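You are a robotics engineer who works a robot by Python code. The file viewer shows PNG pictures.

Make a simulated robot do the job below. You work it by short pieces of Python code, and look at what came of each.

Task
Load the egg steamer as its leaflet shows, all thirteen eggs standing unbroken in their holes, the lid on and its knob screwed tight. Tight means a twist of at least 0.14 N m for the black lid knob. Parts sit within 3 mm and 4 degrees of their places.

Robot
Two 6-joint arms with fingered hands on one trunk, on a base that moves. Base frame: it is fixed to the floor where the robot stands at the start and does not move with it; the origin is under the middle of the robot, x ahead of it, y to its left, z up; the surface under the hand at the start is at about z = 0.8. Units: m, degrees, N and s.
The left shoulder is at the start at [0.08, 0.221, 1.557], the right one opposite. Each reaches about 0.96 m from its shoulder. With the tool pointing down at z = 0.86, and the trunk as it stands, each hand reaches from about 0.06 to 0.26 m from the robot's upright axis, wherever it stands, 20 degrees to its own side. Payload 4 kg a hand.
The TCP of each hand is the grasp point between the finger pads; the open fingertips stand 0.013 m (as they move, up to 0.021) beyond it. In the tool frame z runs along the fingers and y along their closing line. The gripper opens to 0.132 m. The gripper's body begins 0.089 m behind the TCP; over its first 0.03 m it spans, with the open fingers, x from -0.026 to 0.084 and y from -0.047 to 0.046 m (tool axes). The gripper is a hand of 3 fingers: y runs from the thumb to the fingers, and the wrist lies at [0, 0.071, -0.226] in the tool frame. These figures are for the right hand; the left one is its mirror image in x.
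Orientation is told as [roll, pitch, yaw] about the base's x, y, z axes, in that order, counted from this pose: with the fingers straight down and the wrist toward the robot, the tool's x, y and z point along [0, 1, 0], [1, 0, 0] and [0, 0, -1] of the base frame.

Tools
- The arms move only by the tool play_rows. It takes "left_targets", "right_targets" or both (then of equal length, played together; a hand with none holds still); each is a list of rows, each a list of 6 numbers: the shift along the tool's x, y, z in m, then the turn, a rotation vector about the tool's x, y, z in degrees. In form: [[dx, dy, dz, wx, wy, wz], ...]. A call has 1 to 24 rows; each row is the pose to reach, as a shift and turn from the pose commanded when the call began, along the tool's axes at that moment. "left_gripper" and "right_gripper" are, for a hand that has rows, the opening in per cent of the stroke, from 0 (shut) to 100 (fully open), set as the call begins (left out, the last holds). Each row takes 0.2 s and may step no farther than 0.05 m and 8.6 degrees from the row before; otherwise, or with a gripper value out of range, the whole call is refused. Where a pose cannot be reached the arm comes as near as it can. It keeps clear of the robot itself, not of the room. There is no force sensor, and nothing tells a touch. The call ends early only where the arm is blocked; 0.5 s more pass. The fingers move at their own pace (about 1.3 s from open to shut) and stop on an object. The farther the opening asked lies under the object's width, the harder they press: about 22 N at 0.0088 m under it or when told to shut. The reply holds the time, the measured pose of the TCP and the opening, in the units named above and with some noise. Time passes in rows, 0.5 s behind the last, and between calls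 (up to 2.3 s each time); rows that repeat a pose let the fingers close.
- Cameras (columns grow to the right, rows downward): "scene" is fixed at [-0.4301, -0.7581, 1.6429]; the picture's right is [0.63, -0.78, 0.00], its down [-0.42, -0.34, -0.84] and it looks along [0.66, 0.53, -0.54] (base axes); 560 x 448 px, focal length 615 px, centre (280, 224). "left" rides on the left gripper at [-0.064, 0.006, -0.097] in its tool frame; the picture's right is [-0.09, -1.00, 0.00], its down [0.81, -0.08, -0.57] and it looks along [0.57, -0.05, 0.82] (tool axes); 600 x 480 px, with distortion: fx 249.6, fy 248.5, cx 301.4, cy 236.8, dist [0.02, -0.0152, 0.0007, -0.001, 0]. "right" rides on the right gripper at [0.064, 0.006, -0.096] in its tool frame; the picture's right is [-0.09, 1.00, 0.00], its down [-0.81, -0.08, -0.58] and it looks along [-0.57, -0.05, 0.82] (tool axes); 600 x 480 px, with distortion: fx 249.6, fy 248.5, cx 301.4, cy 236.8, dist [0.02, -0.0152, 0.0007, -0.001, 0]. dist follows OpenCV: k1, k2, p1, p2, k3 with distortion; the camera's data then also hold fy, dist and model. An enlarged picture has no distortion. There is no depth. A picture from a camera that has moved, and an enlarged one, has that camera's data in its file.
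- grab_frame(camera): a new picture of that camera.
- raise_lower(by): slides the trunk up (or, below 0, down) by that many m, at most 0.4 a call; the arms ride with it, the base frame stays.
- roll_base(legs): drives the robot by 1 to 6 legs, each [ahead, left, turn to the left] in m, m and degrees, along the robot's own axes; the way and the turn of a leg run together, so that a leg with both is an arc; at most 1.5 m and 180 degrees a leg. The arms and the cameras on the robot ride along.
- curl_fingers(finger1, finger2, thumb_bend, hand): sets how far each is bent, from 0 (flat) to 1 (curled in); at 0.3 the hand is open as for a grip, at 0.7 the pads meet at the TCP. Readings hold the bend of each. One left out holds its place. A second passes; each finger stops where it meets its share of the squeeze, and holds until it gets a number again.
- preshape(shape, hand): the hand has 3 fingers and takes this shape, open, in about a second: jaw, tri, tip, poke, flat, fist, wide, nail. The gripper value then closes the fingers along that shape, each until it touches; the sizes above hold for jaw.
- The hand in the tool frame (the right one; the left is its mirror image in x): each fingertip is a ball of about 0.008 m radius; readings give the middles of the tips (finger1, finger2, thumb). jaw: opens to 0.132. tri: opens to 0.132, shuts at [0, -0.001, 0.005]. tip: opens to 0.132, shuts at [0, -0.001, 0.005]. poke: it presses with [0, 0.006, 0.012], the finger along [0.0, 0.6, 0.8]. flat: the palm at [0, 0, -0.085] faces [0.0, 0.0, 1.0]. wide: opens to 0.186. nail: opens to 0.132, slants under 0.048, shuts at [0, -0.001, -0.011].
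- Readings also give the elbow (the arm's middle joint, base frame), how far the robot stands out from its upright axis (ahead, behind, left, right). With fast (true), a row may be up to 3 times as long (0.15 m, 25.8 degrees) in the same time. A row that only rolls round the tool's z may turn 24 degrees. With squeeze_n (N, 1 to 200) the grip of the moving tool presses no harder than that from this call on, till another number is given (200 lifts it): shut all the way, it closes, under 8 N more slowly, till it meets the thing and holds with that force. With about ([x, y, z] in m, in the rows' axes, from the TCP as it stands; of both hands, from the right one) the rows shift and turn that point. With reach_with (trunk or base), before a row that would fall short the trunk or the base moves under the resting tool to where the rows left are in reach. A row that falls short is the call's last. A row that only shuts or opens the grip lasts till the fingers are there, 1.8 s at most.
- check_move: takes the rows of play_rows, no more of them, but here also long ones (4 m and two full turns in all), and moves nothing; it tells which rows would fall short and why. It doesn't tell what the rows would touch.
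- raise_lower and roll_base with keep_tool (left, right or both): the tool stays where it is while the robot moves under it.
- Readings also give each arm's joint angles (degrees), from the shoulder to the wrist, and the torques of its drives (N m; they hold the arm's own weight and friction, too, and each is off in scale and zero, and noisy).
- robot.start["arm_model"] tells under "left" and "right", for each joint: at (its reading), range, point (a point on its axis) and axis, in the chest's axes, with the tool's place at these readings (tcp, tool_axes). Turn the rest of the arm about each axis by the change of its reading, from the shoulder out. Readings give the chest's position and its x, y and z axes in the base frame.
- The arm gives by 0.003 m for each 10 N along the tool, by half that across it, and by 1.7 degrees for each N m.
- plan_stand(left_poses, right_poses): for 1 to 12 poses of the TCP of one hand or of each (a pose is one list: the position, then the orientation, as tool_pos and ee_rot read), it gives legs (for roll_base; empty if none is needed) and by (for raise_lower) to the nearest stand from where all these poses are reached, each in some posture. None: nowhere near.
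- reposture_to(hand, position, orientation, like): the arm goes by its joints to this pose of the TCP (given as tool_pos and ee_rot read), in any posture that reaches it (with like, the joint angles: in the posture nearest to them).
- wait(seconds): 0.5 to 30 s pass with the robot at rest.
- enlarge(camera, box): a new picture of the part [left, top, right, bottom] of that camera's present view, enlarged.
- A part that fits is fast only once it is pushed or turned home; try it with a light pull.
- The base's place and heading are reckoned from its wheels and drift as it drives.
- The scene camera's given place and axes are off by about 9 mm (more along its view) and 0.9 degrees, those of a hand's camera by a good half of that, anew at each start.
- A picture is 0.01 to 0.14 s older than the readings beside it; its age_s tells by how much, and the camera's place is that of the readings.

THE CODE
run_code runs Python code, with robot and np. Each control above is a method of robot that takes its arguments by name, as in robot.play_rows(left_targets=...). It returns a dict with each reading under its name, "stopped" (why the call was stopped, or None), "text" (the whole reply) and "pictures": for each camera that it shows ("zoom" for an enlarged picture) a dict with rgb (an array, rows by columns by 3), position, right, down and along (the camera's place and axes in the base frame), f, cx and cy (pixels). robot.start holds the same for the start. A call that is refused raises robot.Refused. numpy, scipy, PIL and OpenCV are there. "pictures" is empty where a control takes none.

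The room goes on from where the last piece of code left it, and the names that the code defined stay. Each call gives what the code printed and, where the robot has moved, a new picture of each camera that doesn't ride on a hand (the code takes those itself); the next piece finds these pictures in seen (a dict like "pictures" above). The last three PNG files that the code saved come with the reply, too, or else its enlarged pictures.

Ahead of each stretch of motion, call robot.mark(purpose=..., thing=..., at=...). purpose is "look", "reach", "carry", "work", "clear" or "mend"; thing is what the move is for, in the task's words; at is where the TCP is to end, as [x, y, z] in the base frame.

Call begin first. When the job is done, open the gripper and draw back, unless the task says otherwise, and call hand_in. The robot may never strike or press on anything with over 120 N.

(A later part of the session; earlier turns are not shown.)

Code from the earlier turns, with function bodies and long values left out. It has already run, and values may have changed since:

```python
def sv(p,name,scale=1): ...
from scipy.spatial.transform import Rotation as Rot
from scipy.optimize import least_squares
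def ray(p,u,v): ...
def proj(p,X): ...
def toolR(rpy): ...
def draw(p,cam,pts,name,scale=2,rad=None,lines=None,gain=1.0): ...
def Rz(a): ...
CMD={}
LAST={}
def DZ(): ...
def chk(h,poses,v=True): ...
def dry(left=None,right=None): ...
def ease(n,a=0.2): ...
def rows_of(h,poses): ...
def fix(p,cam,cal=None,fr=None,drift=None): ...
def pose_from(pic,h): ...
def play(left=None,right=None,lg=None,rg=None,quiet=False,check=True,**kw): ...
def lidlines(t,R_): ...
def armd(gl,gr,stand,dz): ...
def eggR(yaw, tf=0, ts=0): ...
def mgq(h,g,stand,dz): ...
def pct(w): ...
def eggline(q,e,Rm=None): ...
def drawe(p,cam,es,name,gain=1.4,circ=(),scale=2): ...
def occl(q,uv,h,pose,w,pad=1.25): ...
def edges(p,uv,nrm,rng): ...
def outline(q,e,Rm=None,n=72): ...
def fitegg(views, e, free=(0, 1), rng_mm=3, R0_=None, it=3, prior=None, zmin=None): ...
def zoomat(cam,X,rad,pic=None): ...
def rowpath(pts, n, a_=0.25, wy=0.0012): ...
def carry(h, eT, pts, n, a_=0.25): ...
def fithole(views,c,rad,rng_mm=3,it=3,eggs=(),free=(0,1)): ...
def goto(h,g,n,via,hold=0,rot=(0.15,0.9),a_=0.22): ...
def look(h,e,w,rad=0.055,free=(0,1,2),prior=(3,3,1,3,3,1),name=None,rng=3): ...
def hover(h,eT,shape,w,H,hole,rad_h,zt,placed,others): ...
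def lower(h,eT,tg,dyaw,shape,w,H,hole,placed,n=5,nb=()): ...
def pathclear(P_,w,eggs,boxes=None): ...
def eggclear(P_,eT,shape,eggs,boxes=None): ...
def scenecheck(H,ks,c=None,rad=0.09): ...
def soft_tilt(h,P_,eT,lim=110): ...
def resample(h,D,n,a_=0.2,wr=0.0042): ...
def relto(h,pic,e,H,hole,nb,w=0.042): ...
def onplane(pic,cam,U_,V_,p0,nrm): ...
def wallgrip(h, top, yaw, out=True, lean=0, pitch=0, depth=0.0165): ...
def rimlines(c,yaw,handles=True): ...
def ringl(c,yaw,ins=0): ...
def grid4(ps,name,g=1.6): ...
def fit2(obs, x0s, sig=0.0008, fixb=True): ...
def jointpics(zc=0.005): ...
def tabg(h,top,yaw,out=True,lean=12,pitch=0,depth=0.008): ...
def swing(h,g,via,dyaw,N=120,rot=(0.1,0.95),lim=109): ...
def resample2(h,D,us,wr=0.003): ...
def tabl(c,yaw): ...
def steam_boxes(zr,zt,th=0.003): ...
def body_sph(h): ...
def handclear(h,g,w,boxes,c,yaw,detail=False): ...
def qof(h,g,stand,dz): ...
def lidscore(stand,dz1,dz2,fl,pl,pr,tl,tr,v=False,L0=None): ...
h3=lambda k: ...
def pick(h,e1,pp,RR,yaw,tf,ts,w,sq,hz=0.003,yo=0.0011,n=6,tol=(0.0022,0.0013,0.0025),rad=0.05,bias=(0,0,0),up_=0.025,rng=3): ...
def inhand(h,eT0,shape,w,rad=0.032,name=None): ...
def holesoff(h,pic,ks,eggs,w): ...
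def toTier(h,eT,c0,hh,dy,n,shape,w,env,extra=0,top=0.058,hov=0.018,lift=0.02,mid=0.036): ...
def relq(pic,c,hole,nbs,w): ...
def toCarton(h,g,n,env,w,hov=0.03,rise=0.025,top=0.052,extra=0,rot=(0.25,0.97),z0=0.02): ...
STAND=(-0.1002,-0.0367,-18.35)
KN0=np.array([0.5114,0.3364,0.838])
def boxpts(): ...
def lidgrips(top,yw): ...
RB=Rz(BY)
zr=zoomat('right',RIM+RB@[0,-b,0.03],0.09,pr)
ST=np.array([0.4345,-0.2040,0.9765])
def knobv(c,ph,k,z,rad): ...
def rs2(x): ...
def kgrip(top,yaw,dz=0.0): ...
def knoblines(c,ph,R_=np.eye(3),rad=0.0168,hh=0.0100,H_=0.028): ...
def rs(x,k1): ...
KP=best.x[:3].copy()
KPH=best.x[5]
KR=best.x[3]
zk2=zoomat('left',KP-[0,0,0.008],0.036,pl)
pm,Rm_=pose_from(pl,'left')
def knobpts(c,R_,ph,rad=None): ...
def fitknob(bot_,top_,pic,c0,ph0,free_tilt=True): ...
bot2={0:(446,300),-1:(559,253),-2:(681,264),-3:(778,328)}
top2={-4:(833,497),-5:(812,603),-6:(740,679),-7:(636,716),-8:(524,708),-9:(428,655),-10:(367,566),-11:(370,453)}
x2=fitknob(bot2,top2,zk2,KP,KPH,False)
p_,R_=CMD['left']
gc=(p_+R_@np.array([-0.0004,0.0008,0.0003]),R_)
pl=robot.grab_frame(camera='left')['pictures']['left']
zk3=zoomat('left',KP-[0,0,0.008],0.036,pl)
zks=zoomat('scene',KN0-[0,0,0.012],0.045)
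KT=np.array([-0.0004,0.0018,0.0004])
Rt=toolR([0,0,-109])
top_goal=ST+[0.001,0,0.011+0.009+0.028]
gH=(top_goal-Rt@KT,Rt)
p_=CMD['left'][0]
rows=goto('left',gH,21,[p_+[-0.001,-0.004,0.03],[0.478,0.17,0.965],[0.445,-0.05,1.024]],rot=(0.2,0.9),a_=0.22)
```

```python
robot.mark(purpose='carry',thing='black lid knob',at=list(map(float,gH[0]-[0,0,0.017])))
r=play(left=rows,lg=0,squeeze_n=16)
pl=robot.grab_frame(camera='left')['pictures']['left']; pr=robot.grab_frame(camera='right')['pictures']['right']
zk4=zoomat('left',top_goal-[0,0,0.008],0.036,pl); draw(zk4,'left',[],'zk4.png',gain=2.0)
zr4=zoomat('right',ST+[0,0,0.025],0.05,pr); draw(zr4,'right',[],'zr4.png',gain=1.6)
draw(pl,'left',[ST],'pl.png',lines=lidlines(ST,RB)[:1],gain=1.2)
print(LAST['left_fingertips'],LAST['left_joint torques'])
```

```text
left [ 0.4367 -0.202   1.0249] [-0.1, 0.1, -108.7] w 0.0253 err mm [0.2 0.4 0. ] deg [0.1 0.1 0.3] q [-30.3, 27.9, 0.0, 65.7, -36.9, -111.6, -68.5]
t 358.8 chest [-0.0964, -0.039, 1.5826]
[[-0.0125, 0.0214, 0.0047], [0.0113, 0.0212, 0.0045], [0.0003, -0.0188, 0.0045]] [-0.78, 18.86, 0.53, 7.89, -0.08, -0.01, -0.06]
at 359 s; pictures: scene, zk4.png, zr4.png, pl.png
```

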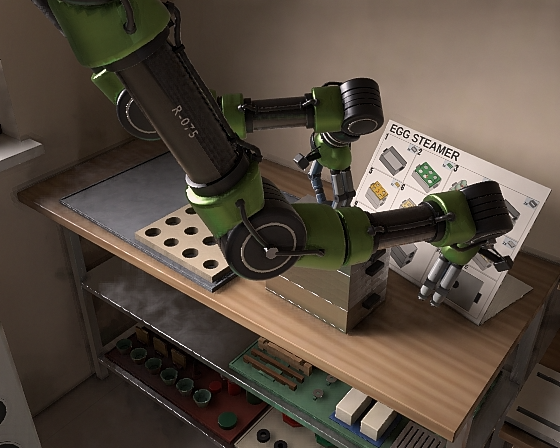

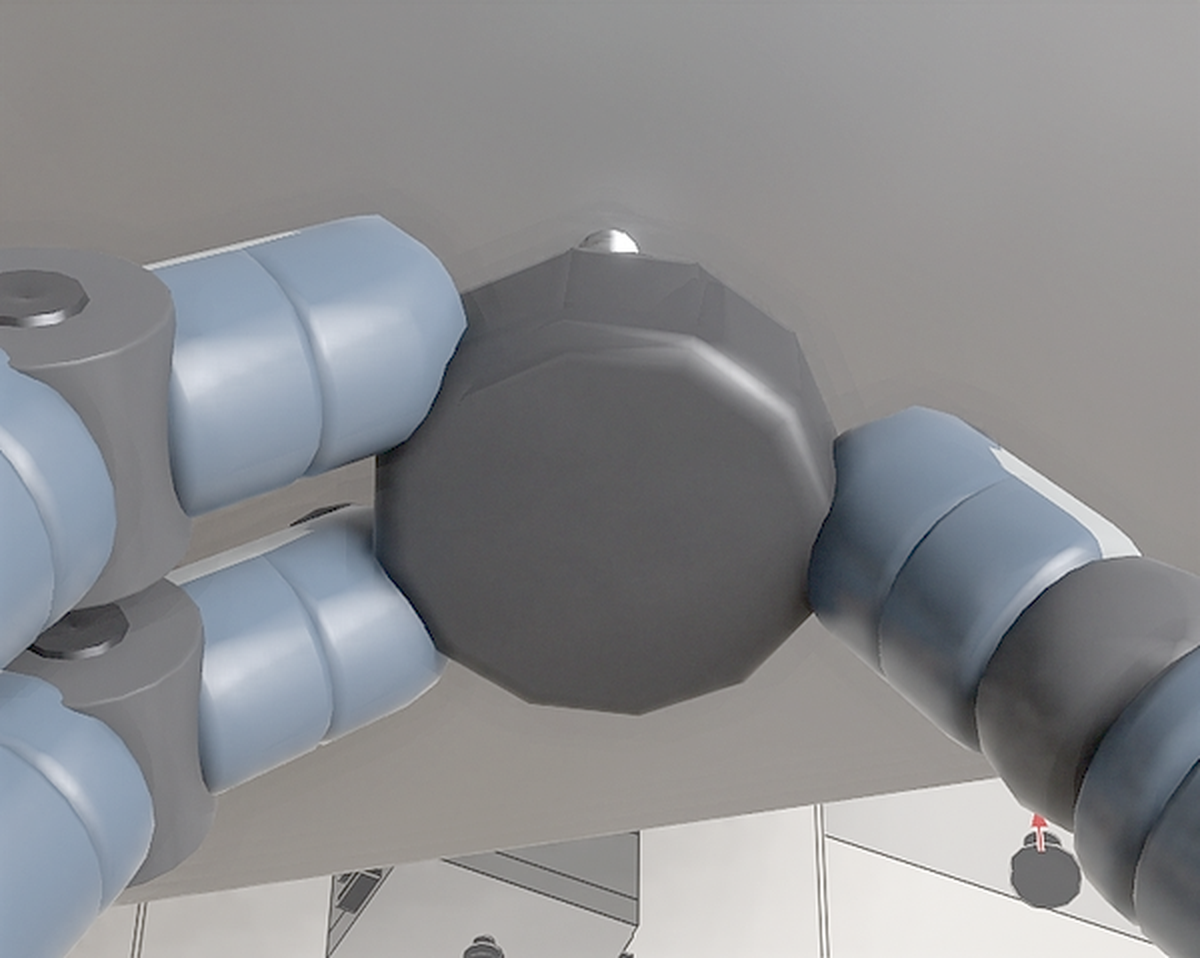

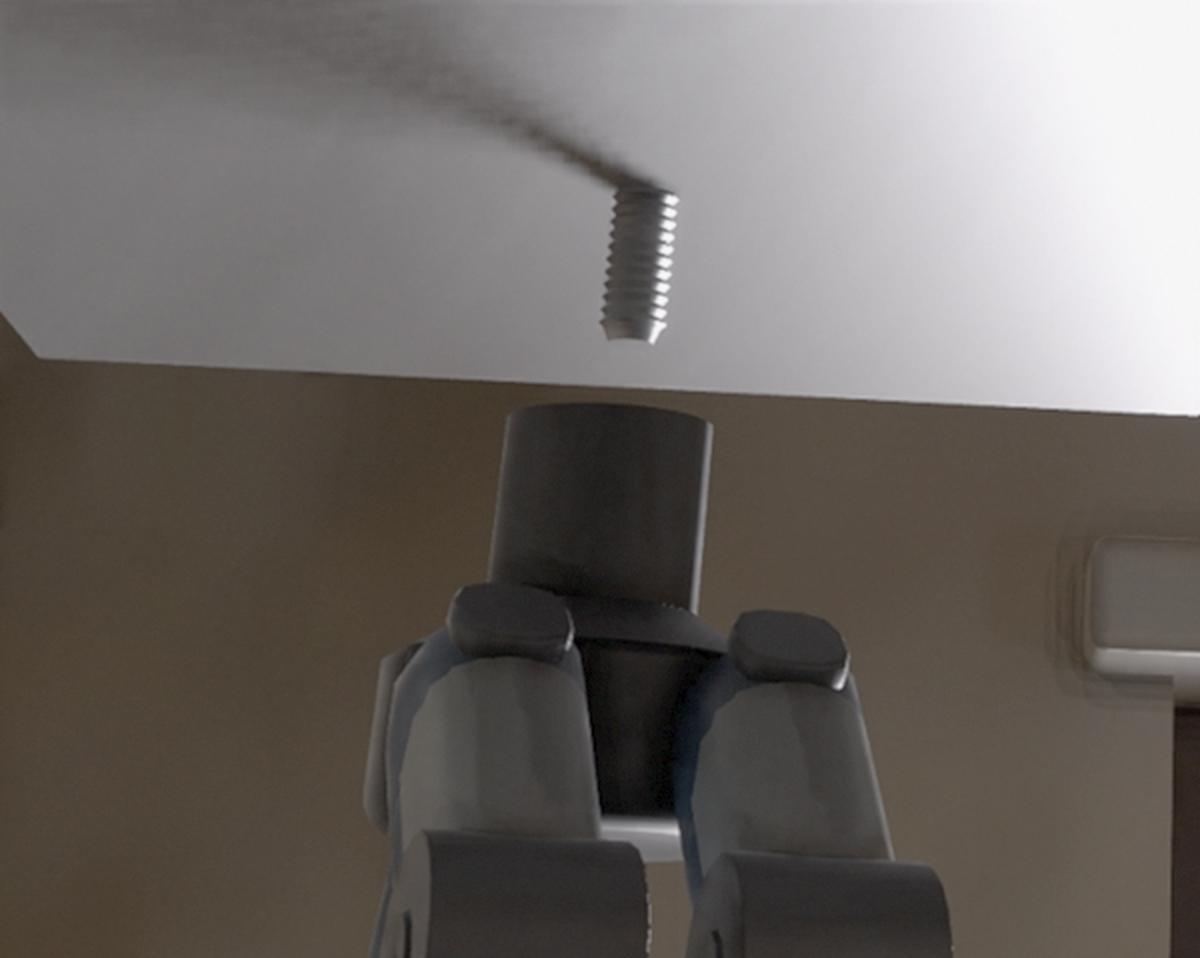

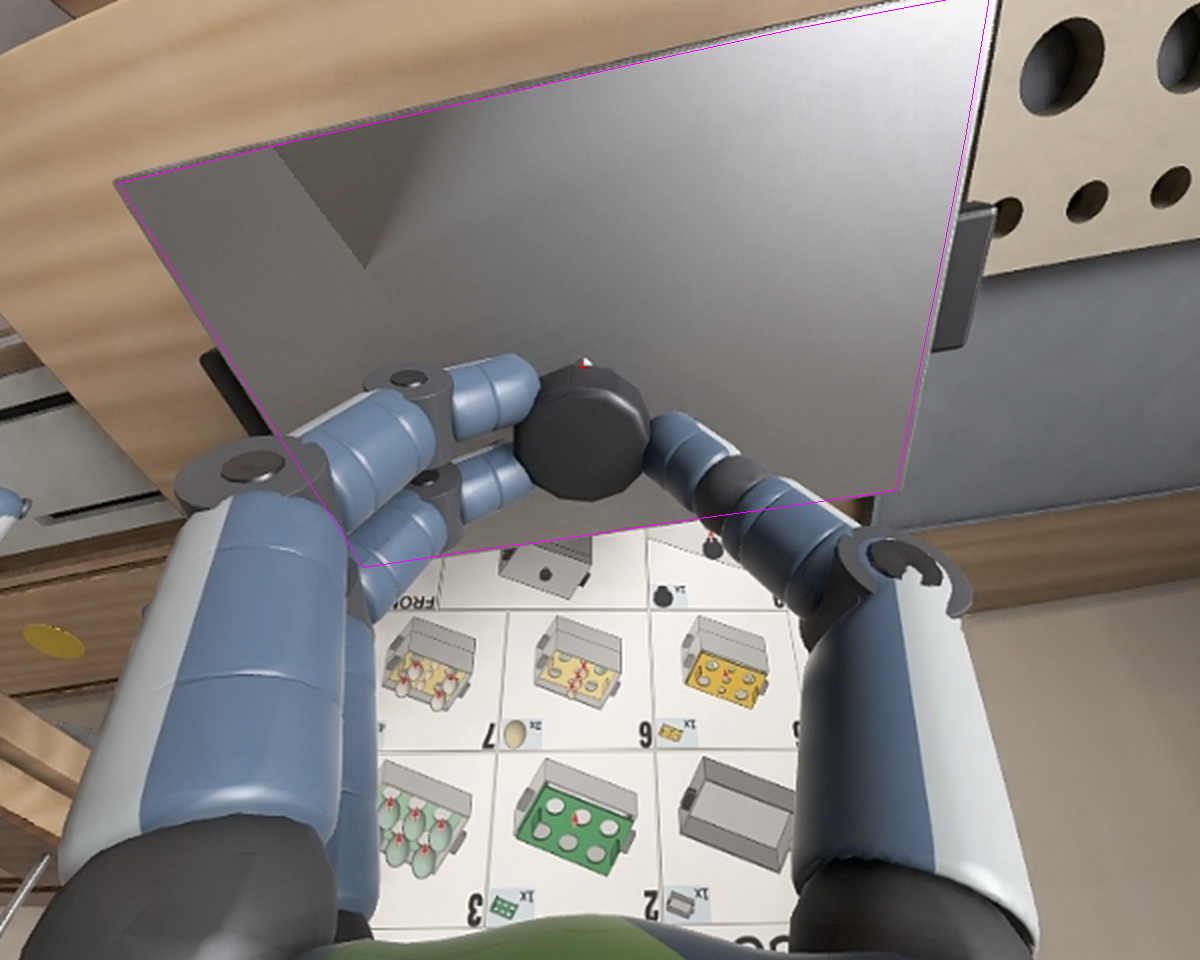

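```python
pm,Rm_=pose_from(pl,'left')
bot4={-1:(573,248),-2:(697,263),-3:(794,332)}
top4={-5:(815,608),-6:(745,681),-7:(639,715),-8:(529,703),-10:(374,557),-11:(377,457)}
x4=fitknob(bot4,top4,zk4,pm+Rm_@KT,KPH-2); x4f=fitknob(bot4,top4,zk4,pm+Rm_@KT,KPH-2,False)
print('in tool',np.round(Rm_.T@(x4f[:3]-pm)*1000,1))
qr=fix(zr4,'right'); ql=fix(zk4,'left')
def onY(q_,u,v,y): o_,d_=ray(q_,u/2,v/2); return o_+d_*(y-o_[1])/d_[1]
yy=-0.2065
sb=onY(qr,647,188,yy); st_=onY(qr,630,341,yy); kb=(onY(qr,506,417,yy)+onY(qr,713,427,yy))/2; ku=(onY(qr,487,584,yy)+onY(qr,698,606,yy))/2
print('stud base',sb,'top',st_,'stem bottom',kb,'stem up',ku,'stem dia',np.linalg.norm(onY(qr,506,417,yy)-onY(qr,713,427,yy)))
print('knob-stud x mm',round((kb[0]-st_[0])*1000,2),'gap',round((kb[2]-st_[2])*1000,1),'to lid',round((kb[2]-sb[2])*1000,1),'tilt x deg',np.degrees(np.arctan2(ku[0]-kb[0],ku[2]-kb[2])),np.degrees(np.arctan2(st_[0]-sb[0],st_[2]-sb[2])))
zl_=x4f[2]-0.028-(kb[2]-sb[2])
o_,d_=ray(ql,610/2,258/2); SB=o_+d_*(zl_-o_[2])/d_[2]; print('stud by left cam',SB,'knob-stud',np.round((x4f[:3]-SB)*1000,1))
```

```text
knob [  0.4349  -0.2032   1.0251   1.2758   1.6961 324.4394] rms px 2.4
knob [  0.4349  -0.2032   1.0247   0.0075   0.0151 114.2249] rms px 2.7
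in tool [-0.1  2.6  0.7]
stud base [ 0.4328 -0.2065  0.9792] top [ 0.4329 -0.2065  0.9913] stem bottom [ 0.434  -0.2065  0.9975] stem up [ 0.4339 -0.2065  1.0102] stem dia 0.017992827133993906
knob-stud x mm 1.05 gap 6.2 to lid 18.3 tilt x deg -0.38957933124488653 0.5418940659069894
stud by left cam [ 0.4339 -0.2034  0.9784] knob-stud [ 1.   0.3 46.3]
at 359 s; pictures: none, as the robot has not moved
```

```python
KT=Rm_.T@(x4f[:3]-pm); KT=np.array([-0.0002,0.0022,0.0006])
def kmove(d,dyaw,n,early=2.0,a_=0.3):
    p_,R_=CMD['left']; c_=p_+R_@KT; out=[]
    for u in ease(n,a_):
        w_=min(1,u*early); Rn=Rz(dyaw*u)@R_; out.append((c_+np.array(d)*[w_,w_,u]-Rn@KT,Rn))
    return out
rows=kmove([-0.0010,-0.0005,-0.009],4,5,2.5); chk('left',rows)
r=play(left=rows)
def kpics():
    global pl,pr,zk,zr
    pl=robot.grab_frame(camera='left')['pictures']['left']; pr=robot.grab_frame(camera='right')['pictures']['right']
    pm,Rm_=pose_from(pl,'left'); zk=zoomat('left',pm+Rm_@KT-[0,0,0.008],0.036,pl); draw(zk,'left',[],'zk.png',gain=2.0)
    zr=zoomat('right',ST+[0,0,0.02],0.05,pr); draw(zr,'right',[],'zr.png',gain=1.7)
    print(LAST['left_fingertips'],LAST['left_joint torques'])
kpics()
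```

```text
left n 5 step [0.003 1.143] margins [4, 4, 3, 3, 3]
left [ 0.4356 -0.2039  1.0161] [0.1, 0.0, -105.0] w 0.0242 err mm [ 0.3 -1.   0.2] deg [-0.  -0.1  0. ] q [-30.2, 28.7, 0.0, 63.1, -35.4, -112.0, -64.0]
t 361.1 chest [-0.0965, -0.0392, 1.5826]
[[-0.0125, 0.0214, 0.0047], [0.0113, 0.0212, 0.0045], [0.0002, -0.0201, 0.0042]] [0.24, 17.9, 0.79, 8.46, -0.3, -0.18, -0.09]
at 361 s; pictures: scene, zk.png, zr.png
```

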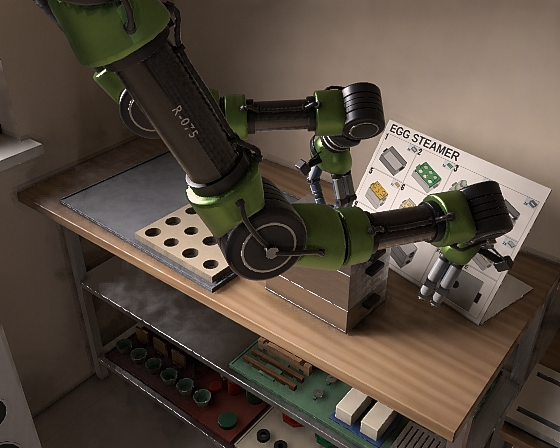

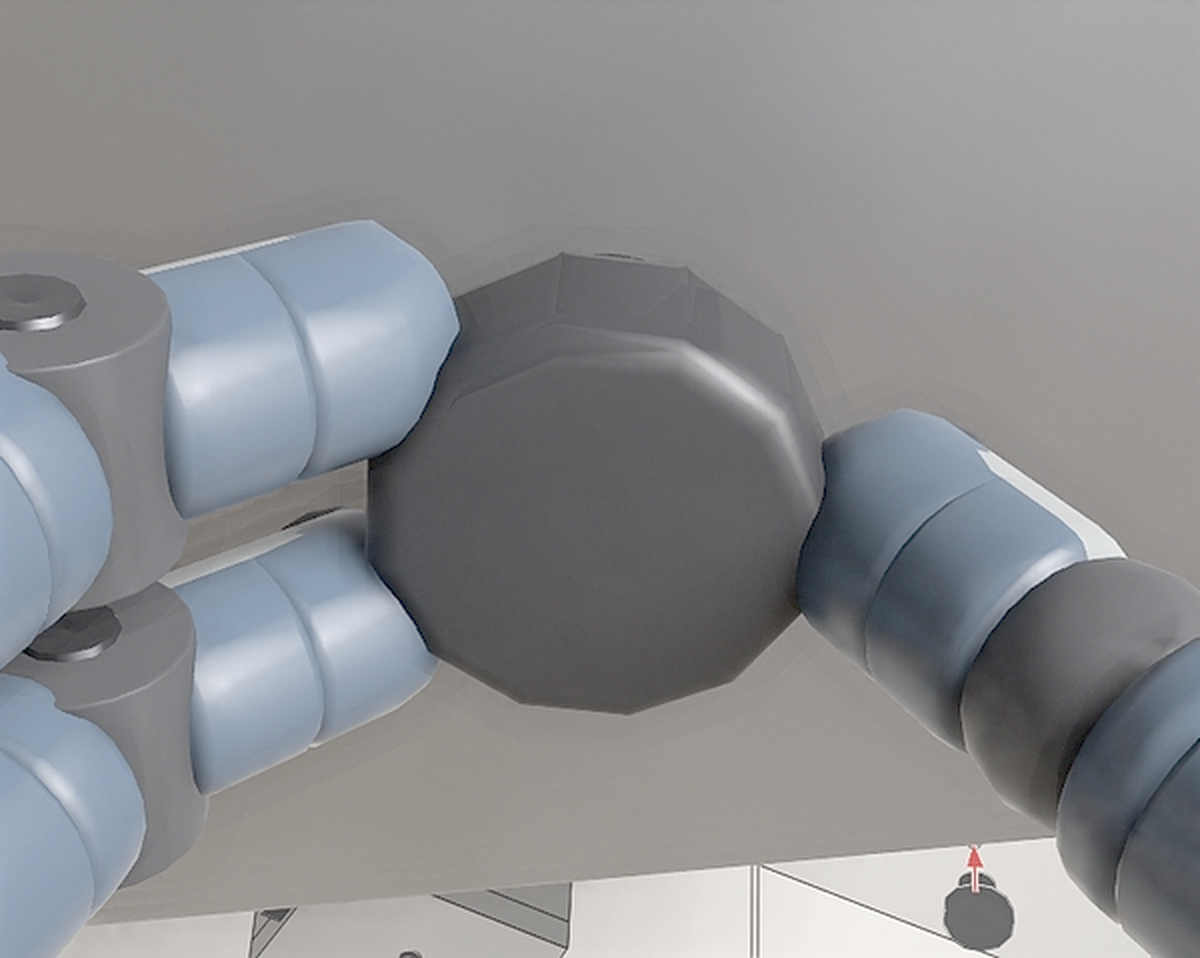

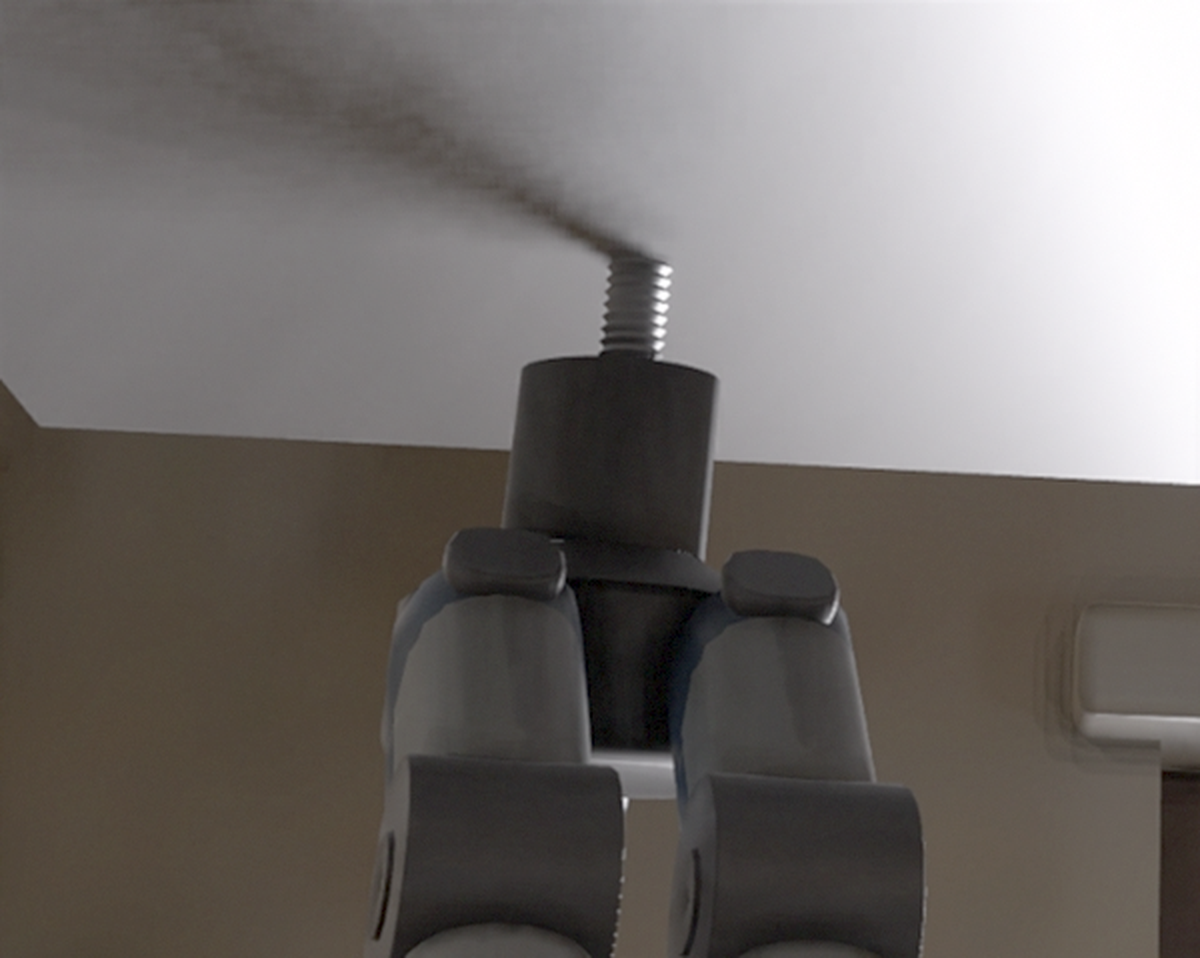

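```python
def kgap(base,l,r_):
    q_=fix(zr,'right'); sb=onY(q_,*base,yy); kb=(onY(q_,*l,yy)+onY(q_,*r_,yy))/2; print('gap mm %.2f  dx %.2f'%((kb[2]-sb[2])*1000,(kb[0]-sb[0])*1000), np.round(sb,4))
kgap((641,261),(523,369),(718,379))
rows=kmove([-0.0006,0,-0.0055],2,4,2.5); chk('left',rows)
r=play(left=rows); kpics()
```

```text
gap mm 9.13  dx 0.79 [ 0.4328 -0.2065  0.9794]
left n 4 step [0.002 0.702] margins [3, 3, 3, 3]
left [ 0.4341 -0.2043  1.0124] [0.0, 0.1, -103.0] w 0.0241 err mm [-0.5 -1.5  2. ] deg [ 0.1 -0.  -0. ] q [-30.1, 29.0, 0.0, 61.6, -34.6, -112.3, -61.8]
t 362.1 chest [-0.0963, -0.0393, 1.5826]
[[-0.0121, 0.0196, 0.0053], [0.0125, 0.0202, 0.0048], [0.0002, -0.0201, 0.0042]] [-0.14, 18.05, 0.58, 8.29, -0.12, -0.23, 0.01]
at 362 s; pictures: scene, zk.png, zr.png
```

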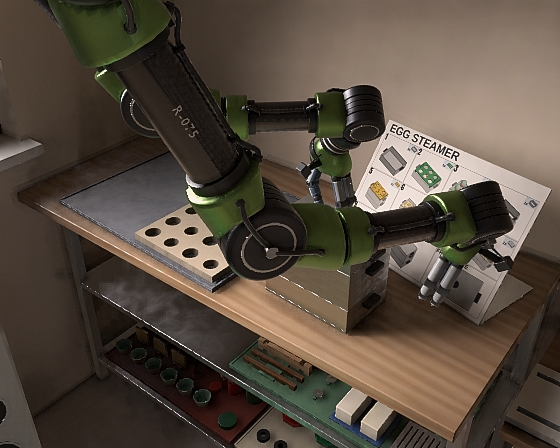

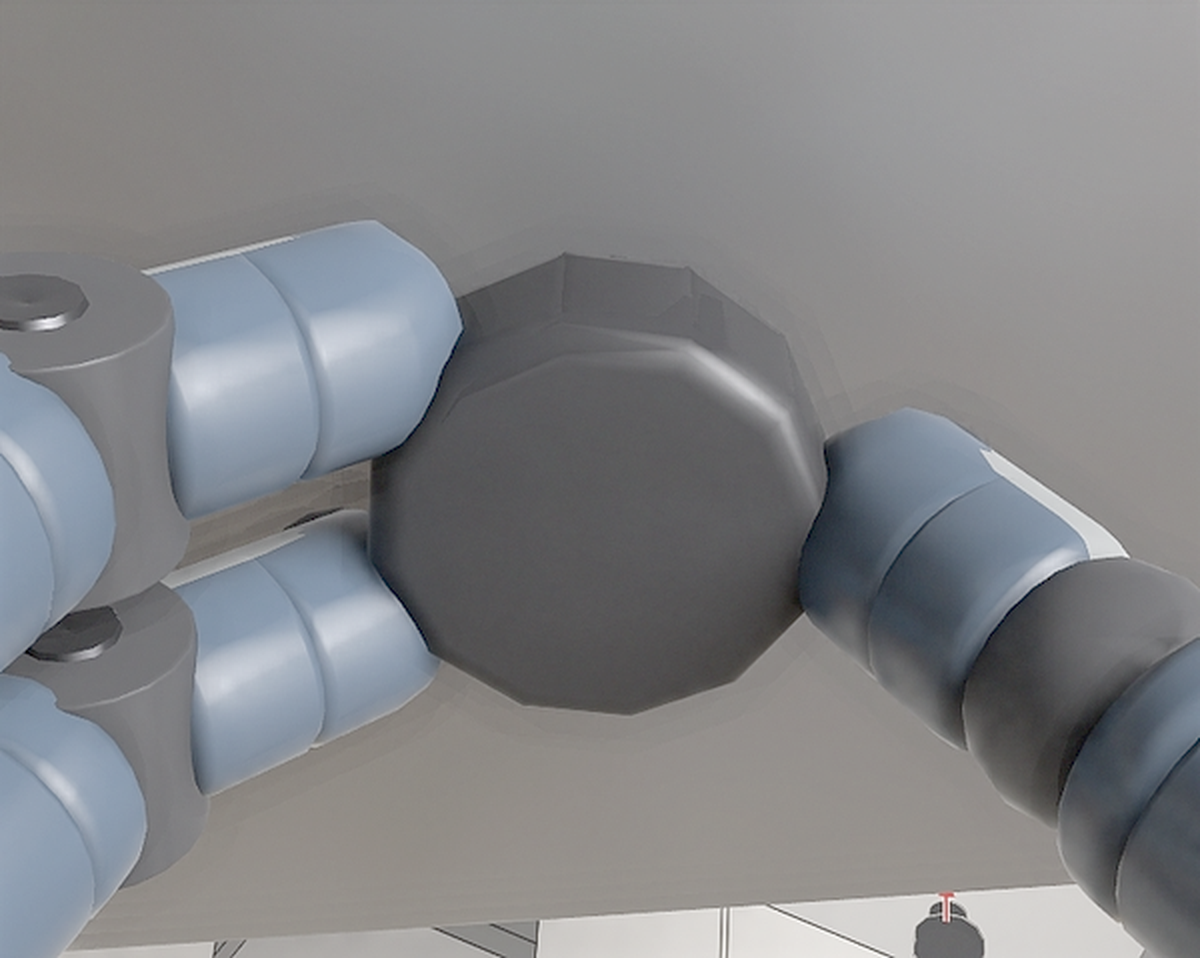

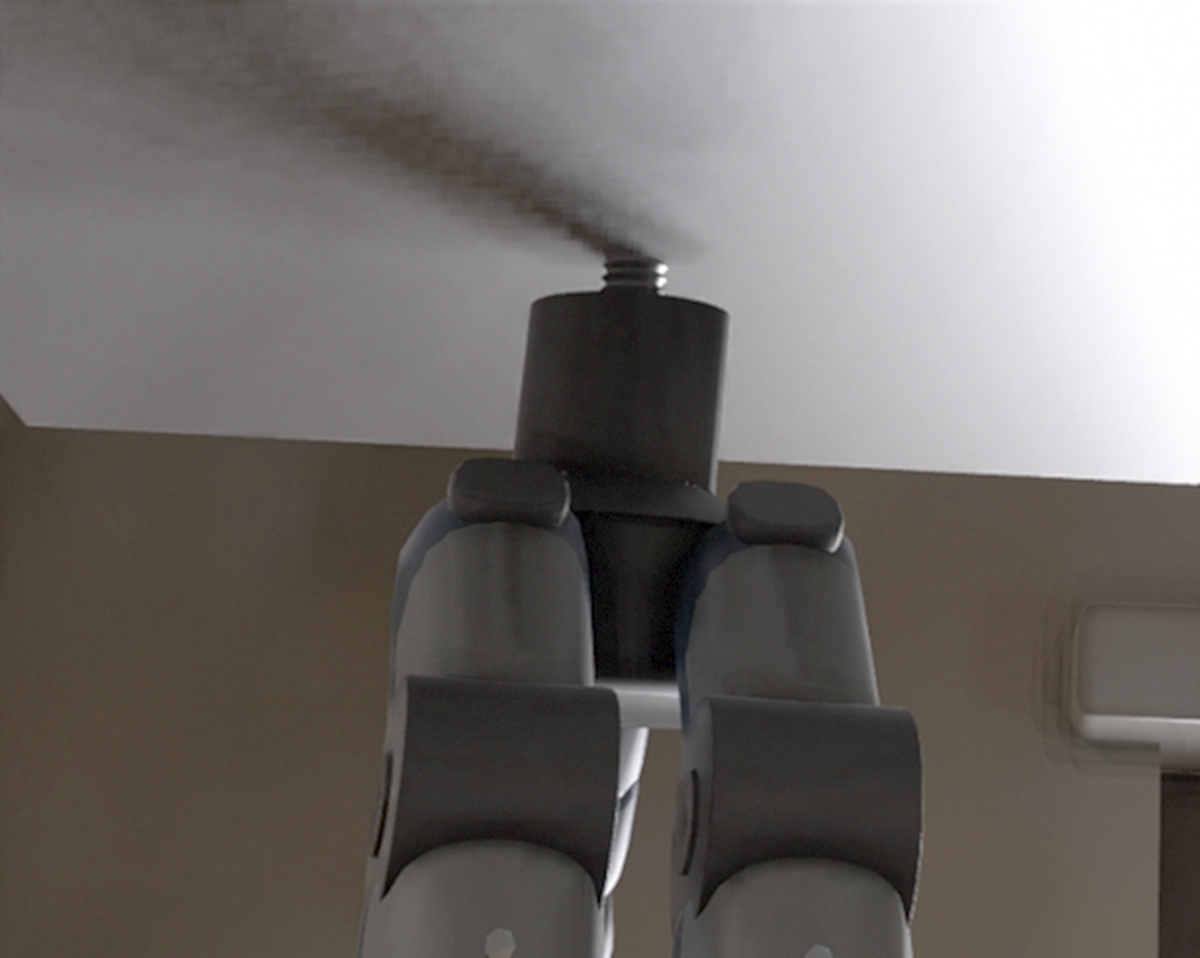

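```python
kgap((637,260),(533,304),(729,314))
zr_prev=zr
rows=kmove([0,0,-0.0015],-110,17,1.0,0.2); chk('left',rows); print(min(armd(p,CMD['right'],STAND,DZ()) for p in rows))
robot.mark(purpose='work',thing='black lid knob',at=list(map(float,rows[-1][0])))
r=play(left=rows); kpics(); sv(pr,'pr.png',2)
```

```text
gap mm 3.95  dx 0.09 [ 0.4326 -0.2065  0.9795]
left n 17 step [0.    8.088] margins [4, 5, 8, 12, 16, 21, 25, 30, 34, 39, 43, 36, 27, 18, 10, 6, 4]
0.26409873551554464
left [ 0.435  -0.2066  1.0115] [-0.4, 0.0, 147.0] w 0.024 err mm [-0.7 -0.3  2.6] deg [ 0.3 -0.2 -0. ] q [-25.5, 11.4, 0.0, 87.5, -8.4, -59.7, -167.7]
t 365.8 chest [-0.0981, -0.0382, 1.5828]
[[-0.0121, 0.0196, 0.0053], [0.0125, 0.0202, 0.0048], [0.0002, -0.0201, 0.0042]] [-0.24, 12.1, 0.65, 7.62, 0.3, 0.77, -0.11]
at 366 s; pictures: scene, zk.png, zr.png, pr.png
```

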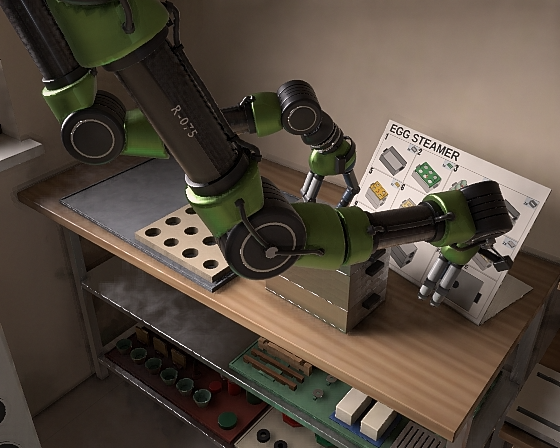

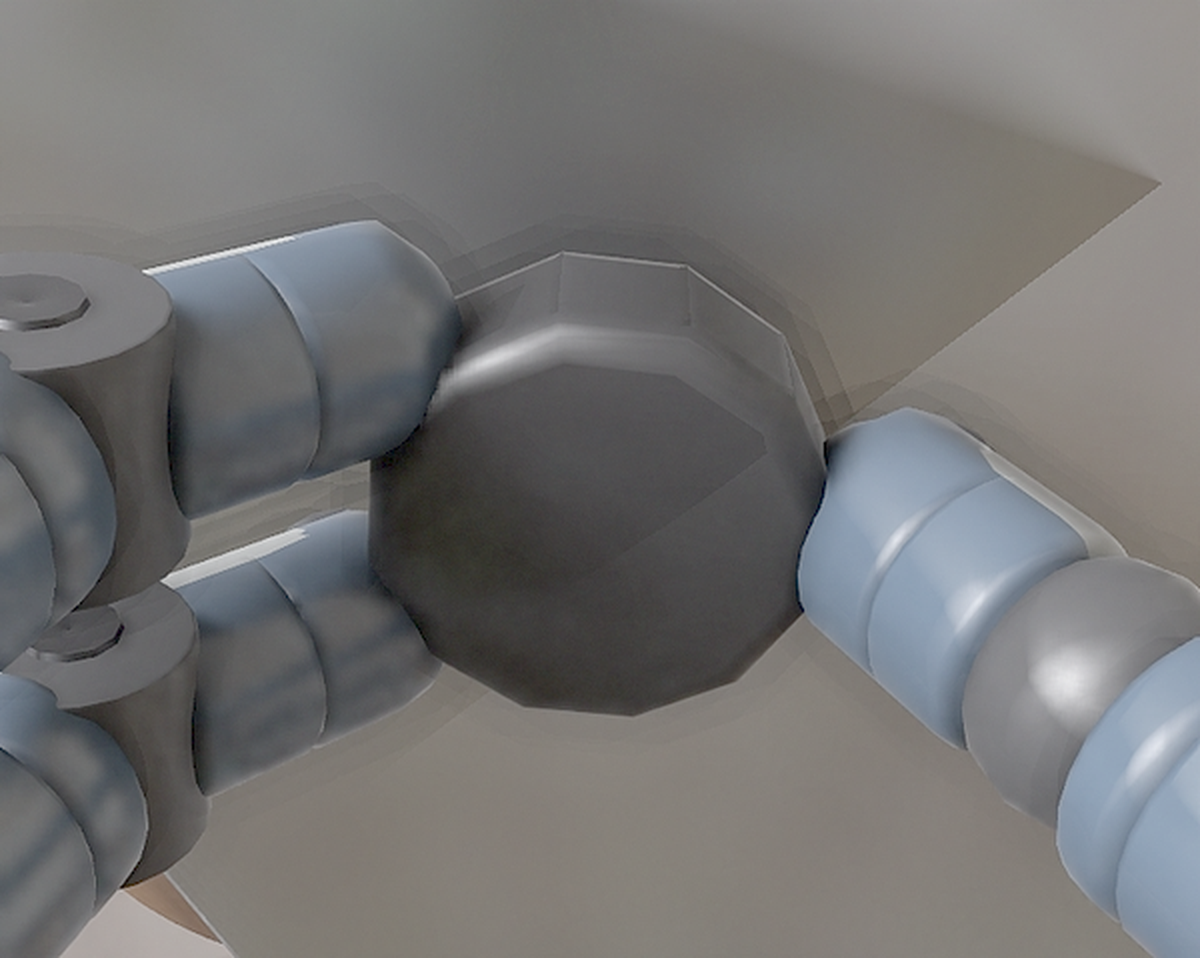

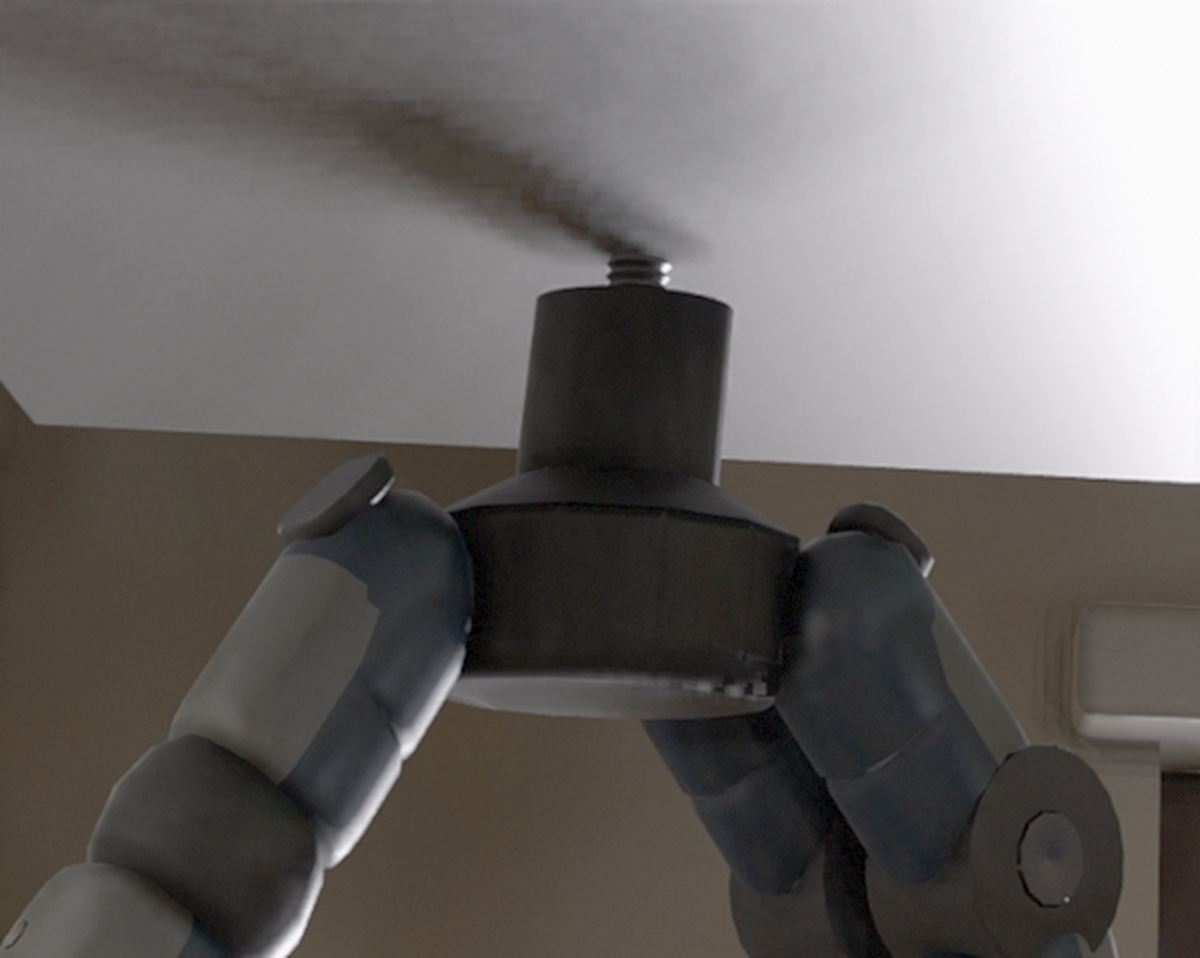

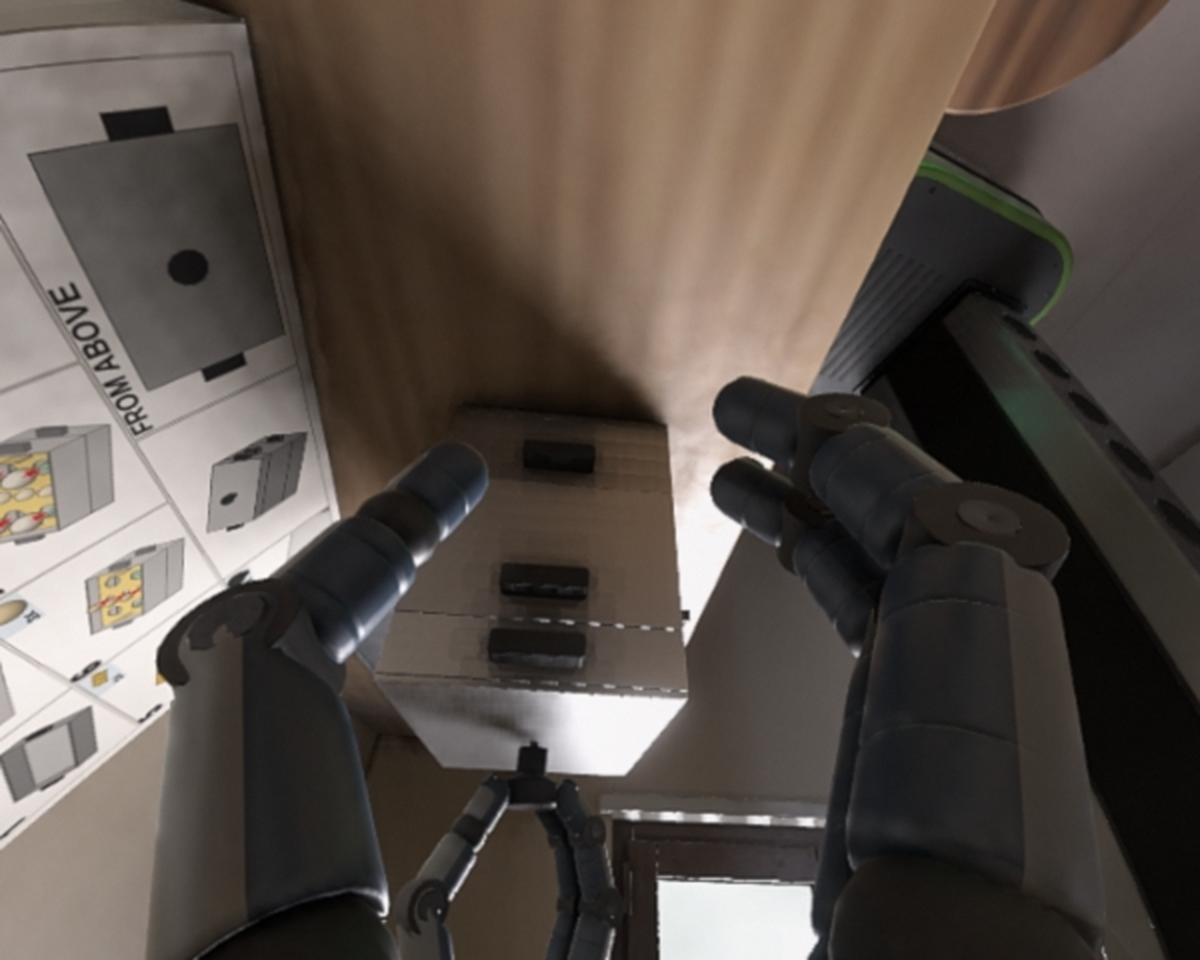

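```python
kgap((641,259),(539,298),(733,310))
def kback(dyaw,dz,n=8):
    return [CMD['left']]+kmove([0,0,dz],dyaw,n,1.0,0.25)
rows=kback(110,0.0008); chk('left',rows)
a_=dict(left_targets=rows_of('left',rows)); print(robot.check_move(**a_)['text'])
r=play(left=rows,lg=pct(0.045),fast=True,check=False); kpics()
```

```text
gap mm 3.67  dx 0.03 [ 0.4325 -0.2065  0.9795]
left n 9 step [ 0.001 18.333] margins [4, 10, 27, 42, 32, 22, 12, 5, 3]
every row is in reach
left fingertips at the last pose, as now bent (base frame): [[0.418, -0.22, 1.006], [0.441, -0.225, 1.006], [0.439, -0.184, 1.007]]
left [ 0.4344 -0.2052  1.0106] [0.1, 0.0, -102.8] w 0.0441 err mm [-0.2 -2.4  0.9] deg [-0.  -0.1  0.2] q [-30.1, 29.1, 0.0, 61.3, -34.5, -112.1, -61.3]
t 369.0 chest [-0.0974, -0.0402, 1.5825]
[[-0.0117, 0.0302, 0.0052], [0.0121, 0.0301, 0.0045], [-0.0004, -0.0318, 0.0042]] [-0.43, 18.92, 0.73, 8.03, -0.02, -0.23, -0.1]
at 369 s; pictures: scene, zk.png, zr.png
```

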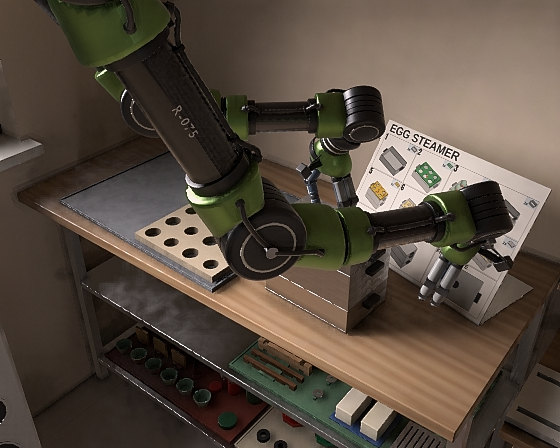

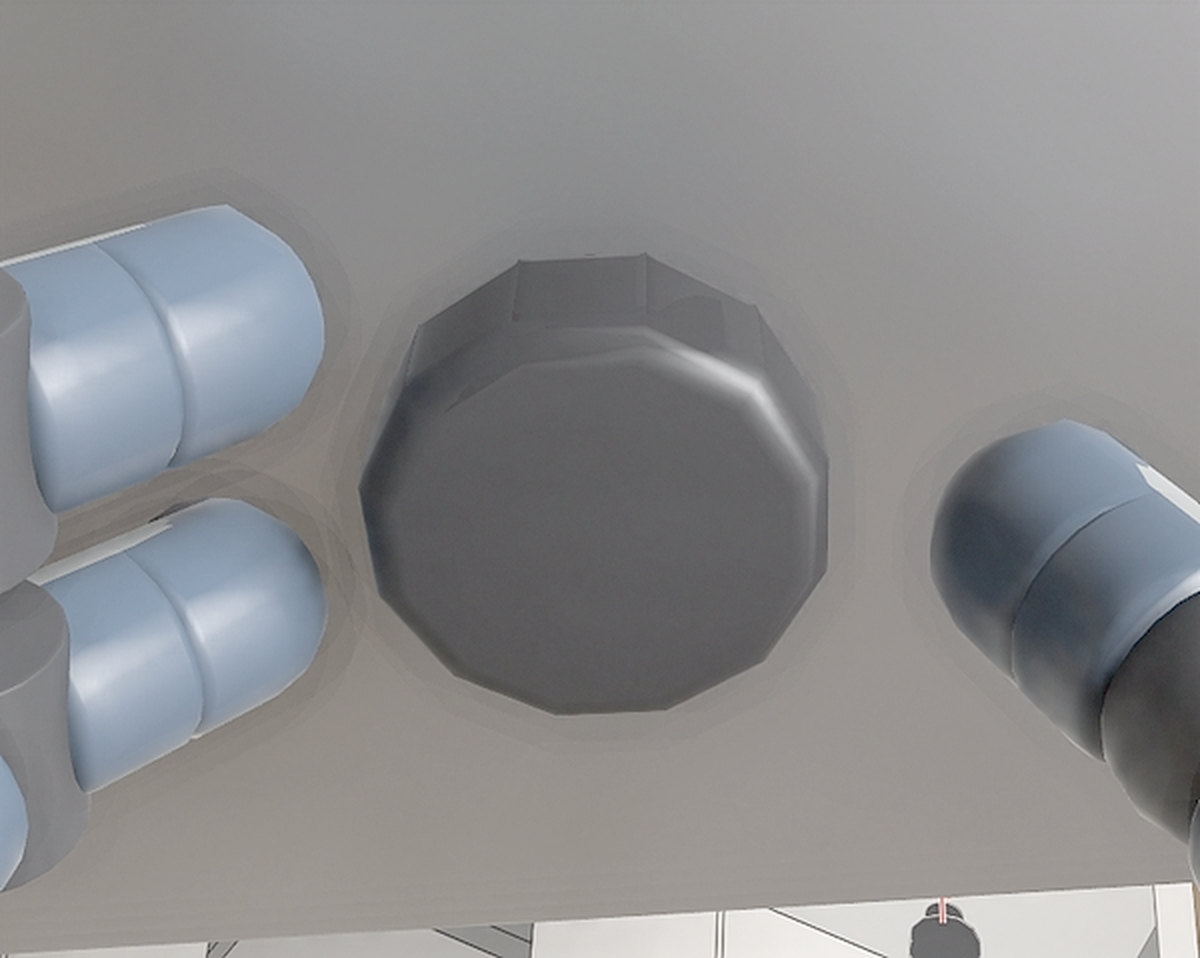

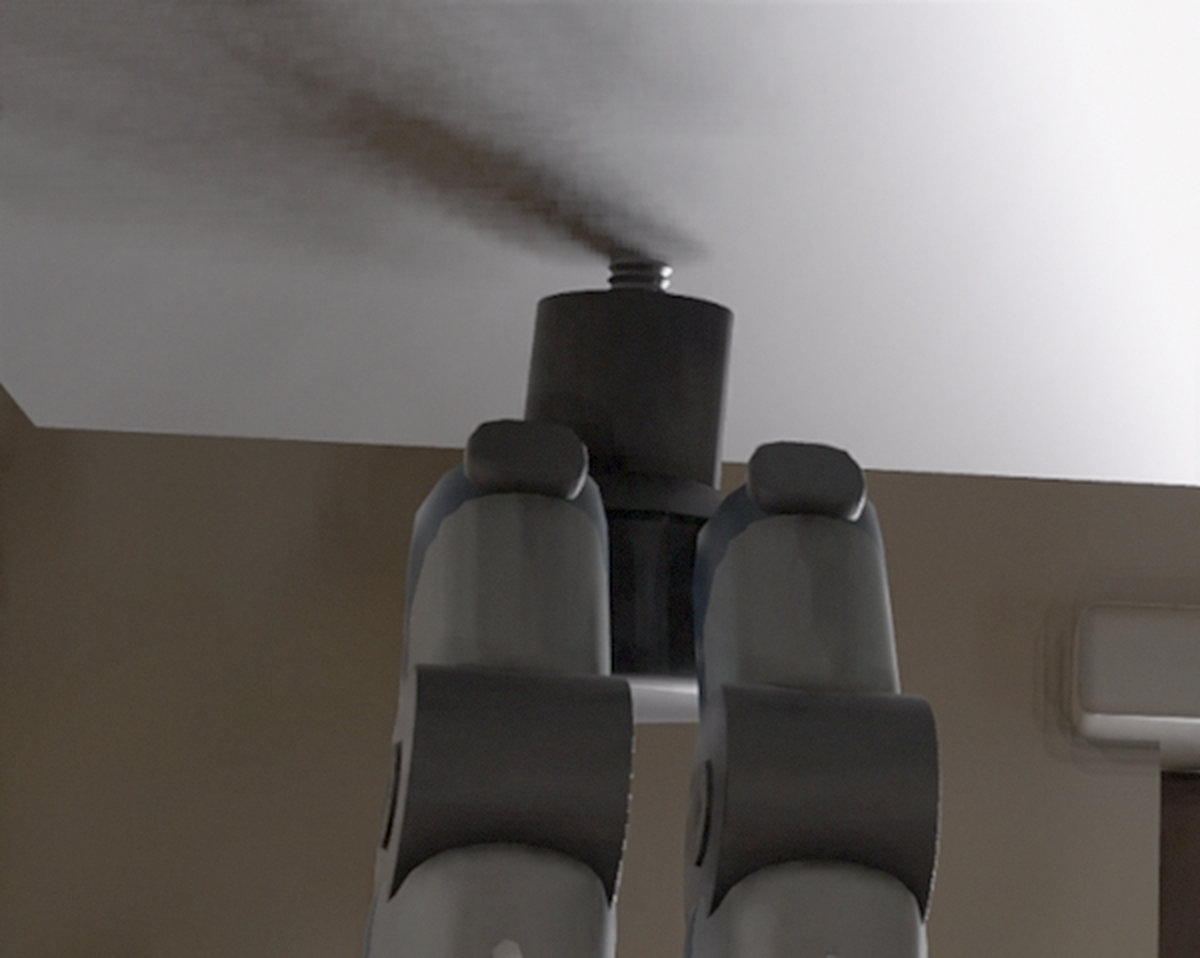

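```python
kgap((641,262),(539,301),(734,314))
def stroke(dz=-0.002,ang=110,n=12,sq=16):
    rows=[CMD['left']]*2+kmove([0,0,dz],-ang,n,1.0,0.25); chk('left',rows,False)
    return play(left=rows,lg=0,fast=True,check=False,squeeze_n=sq)
r=stroke(); kpics()
```

```text
gap mm 3.70  dx -0.02 [ 0.4326 -0.2065  0.9795]
left [ 0.4359 -0.2067  1.0102] [-0.3, -0.1, 147.1] w 0.0265 err mm [ 0.2 -0.4  2.5] deg [ 0.3 -0.1  0.1] q [-25.4, 11.4, 0.0, 87.3, -8.4, -59.5, -167.5]
t 373.0 chest [-0.0979, -0.0401, 1.5825]
[[-0.012, 0.0209, 0.0047], [0.0125, 0.0198, 0.005], [0.0002, -0.0199, 0.0033]] [0.78, 11.9, 0.77, 7.96, -0.14, 0.13, -0.4]
at 373 s; pictures: scene, zk.png, zr.png
```

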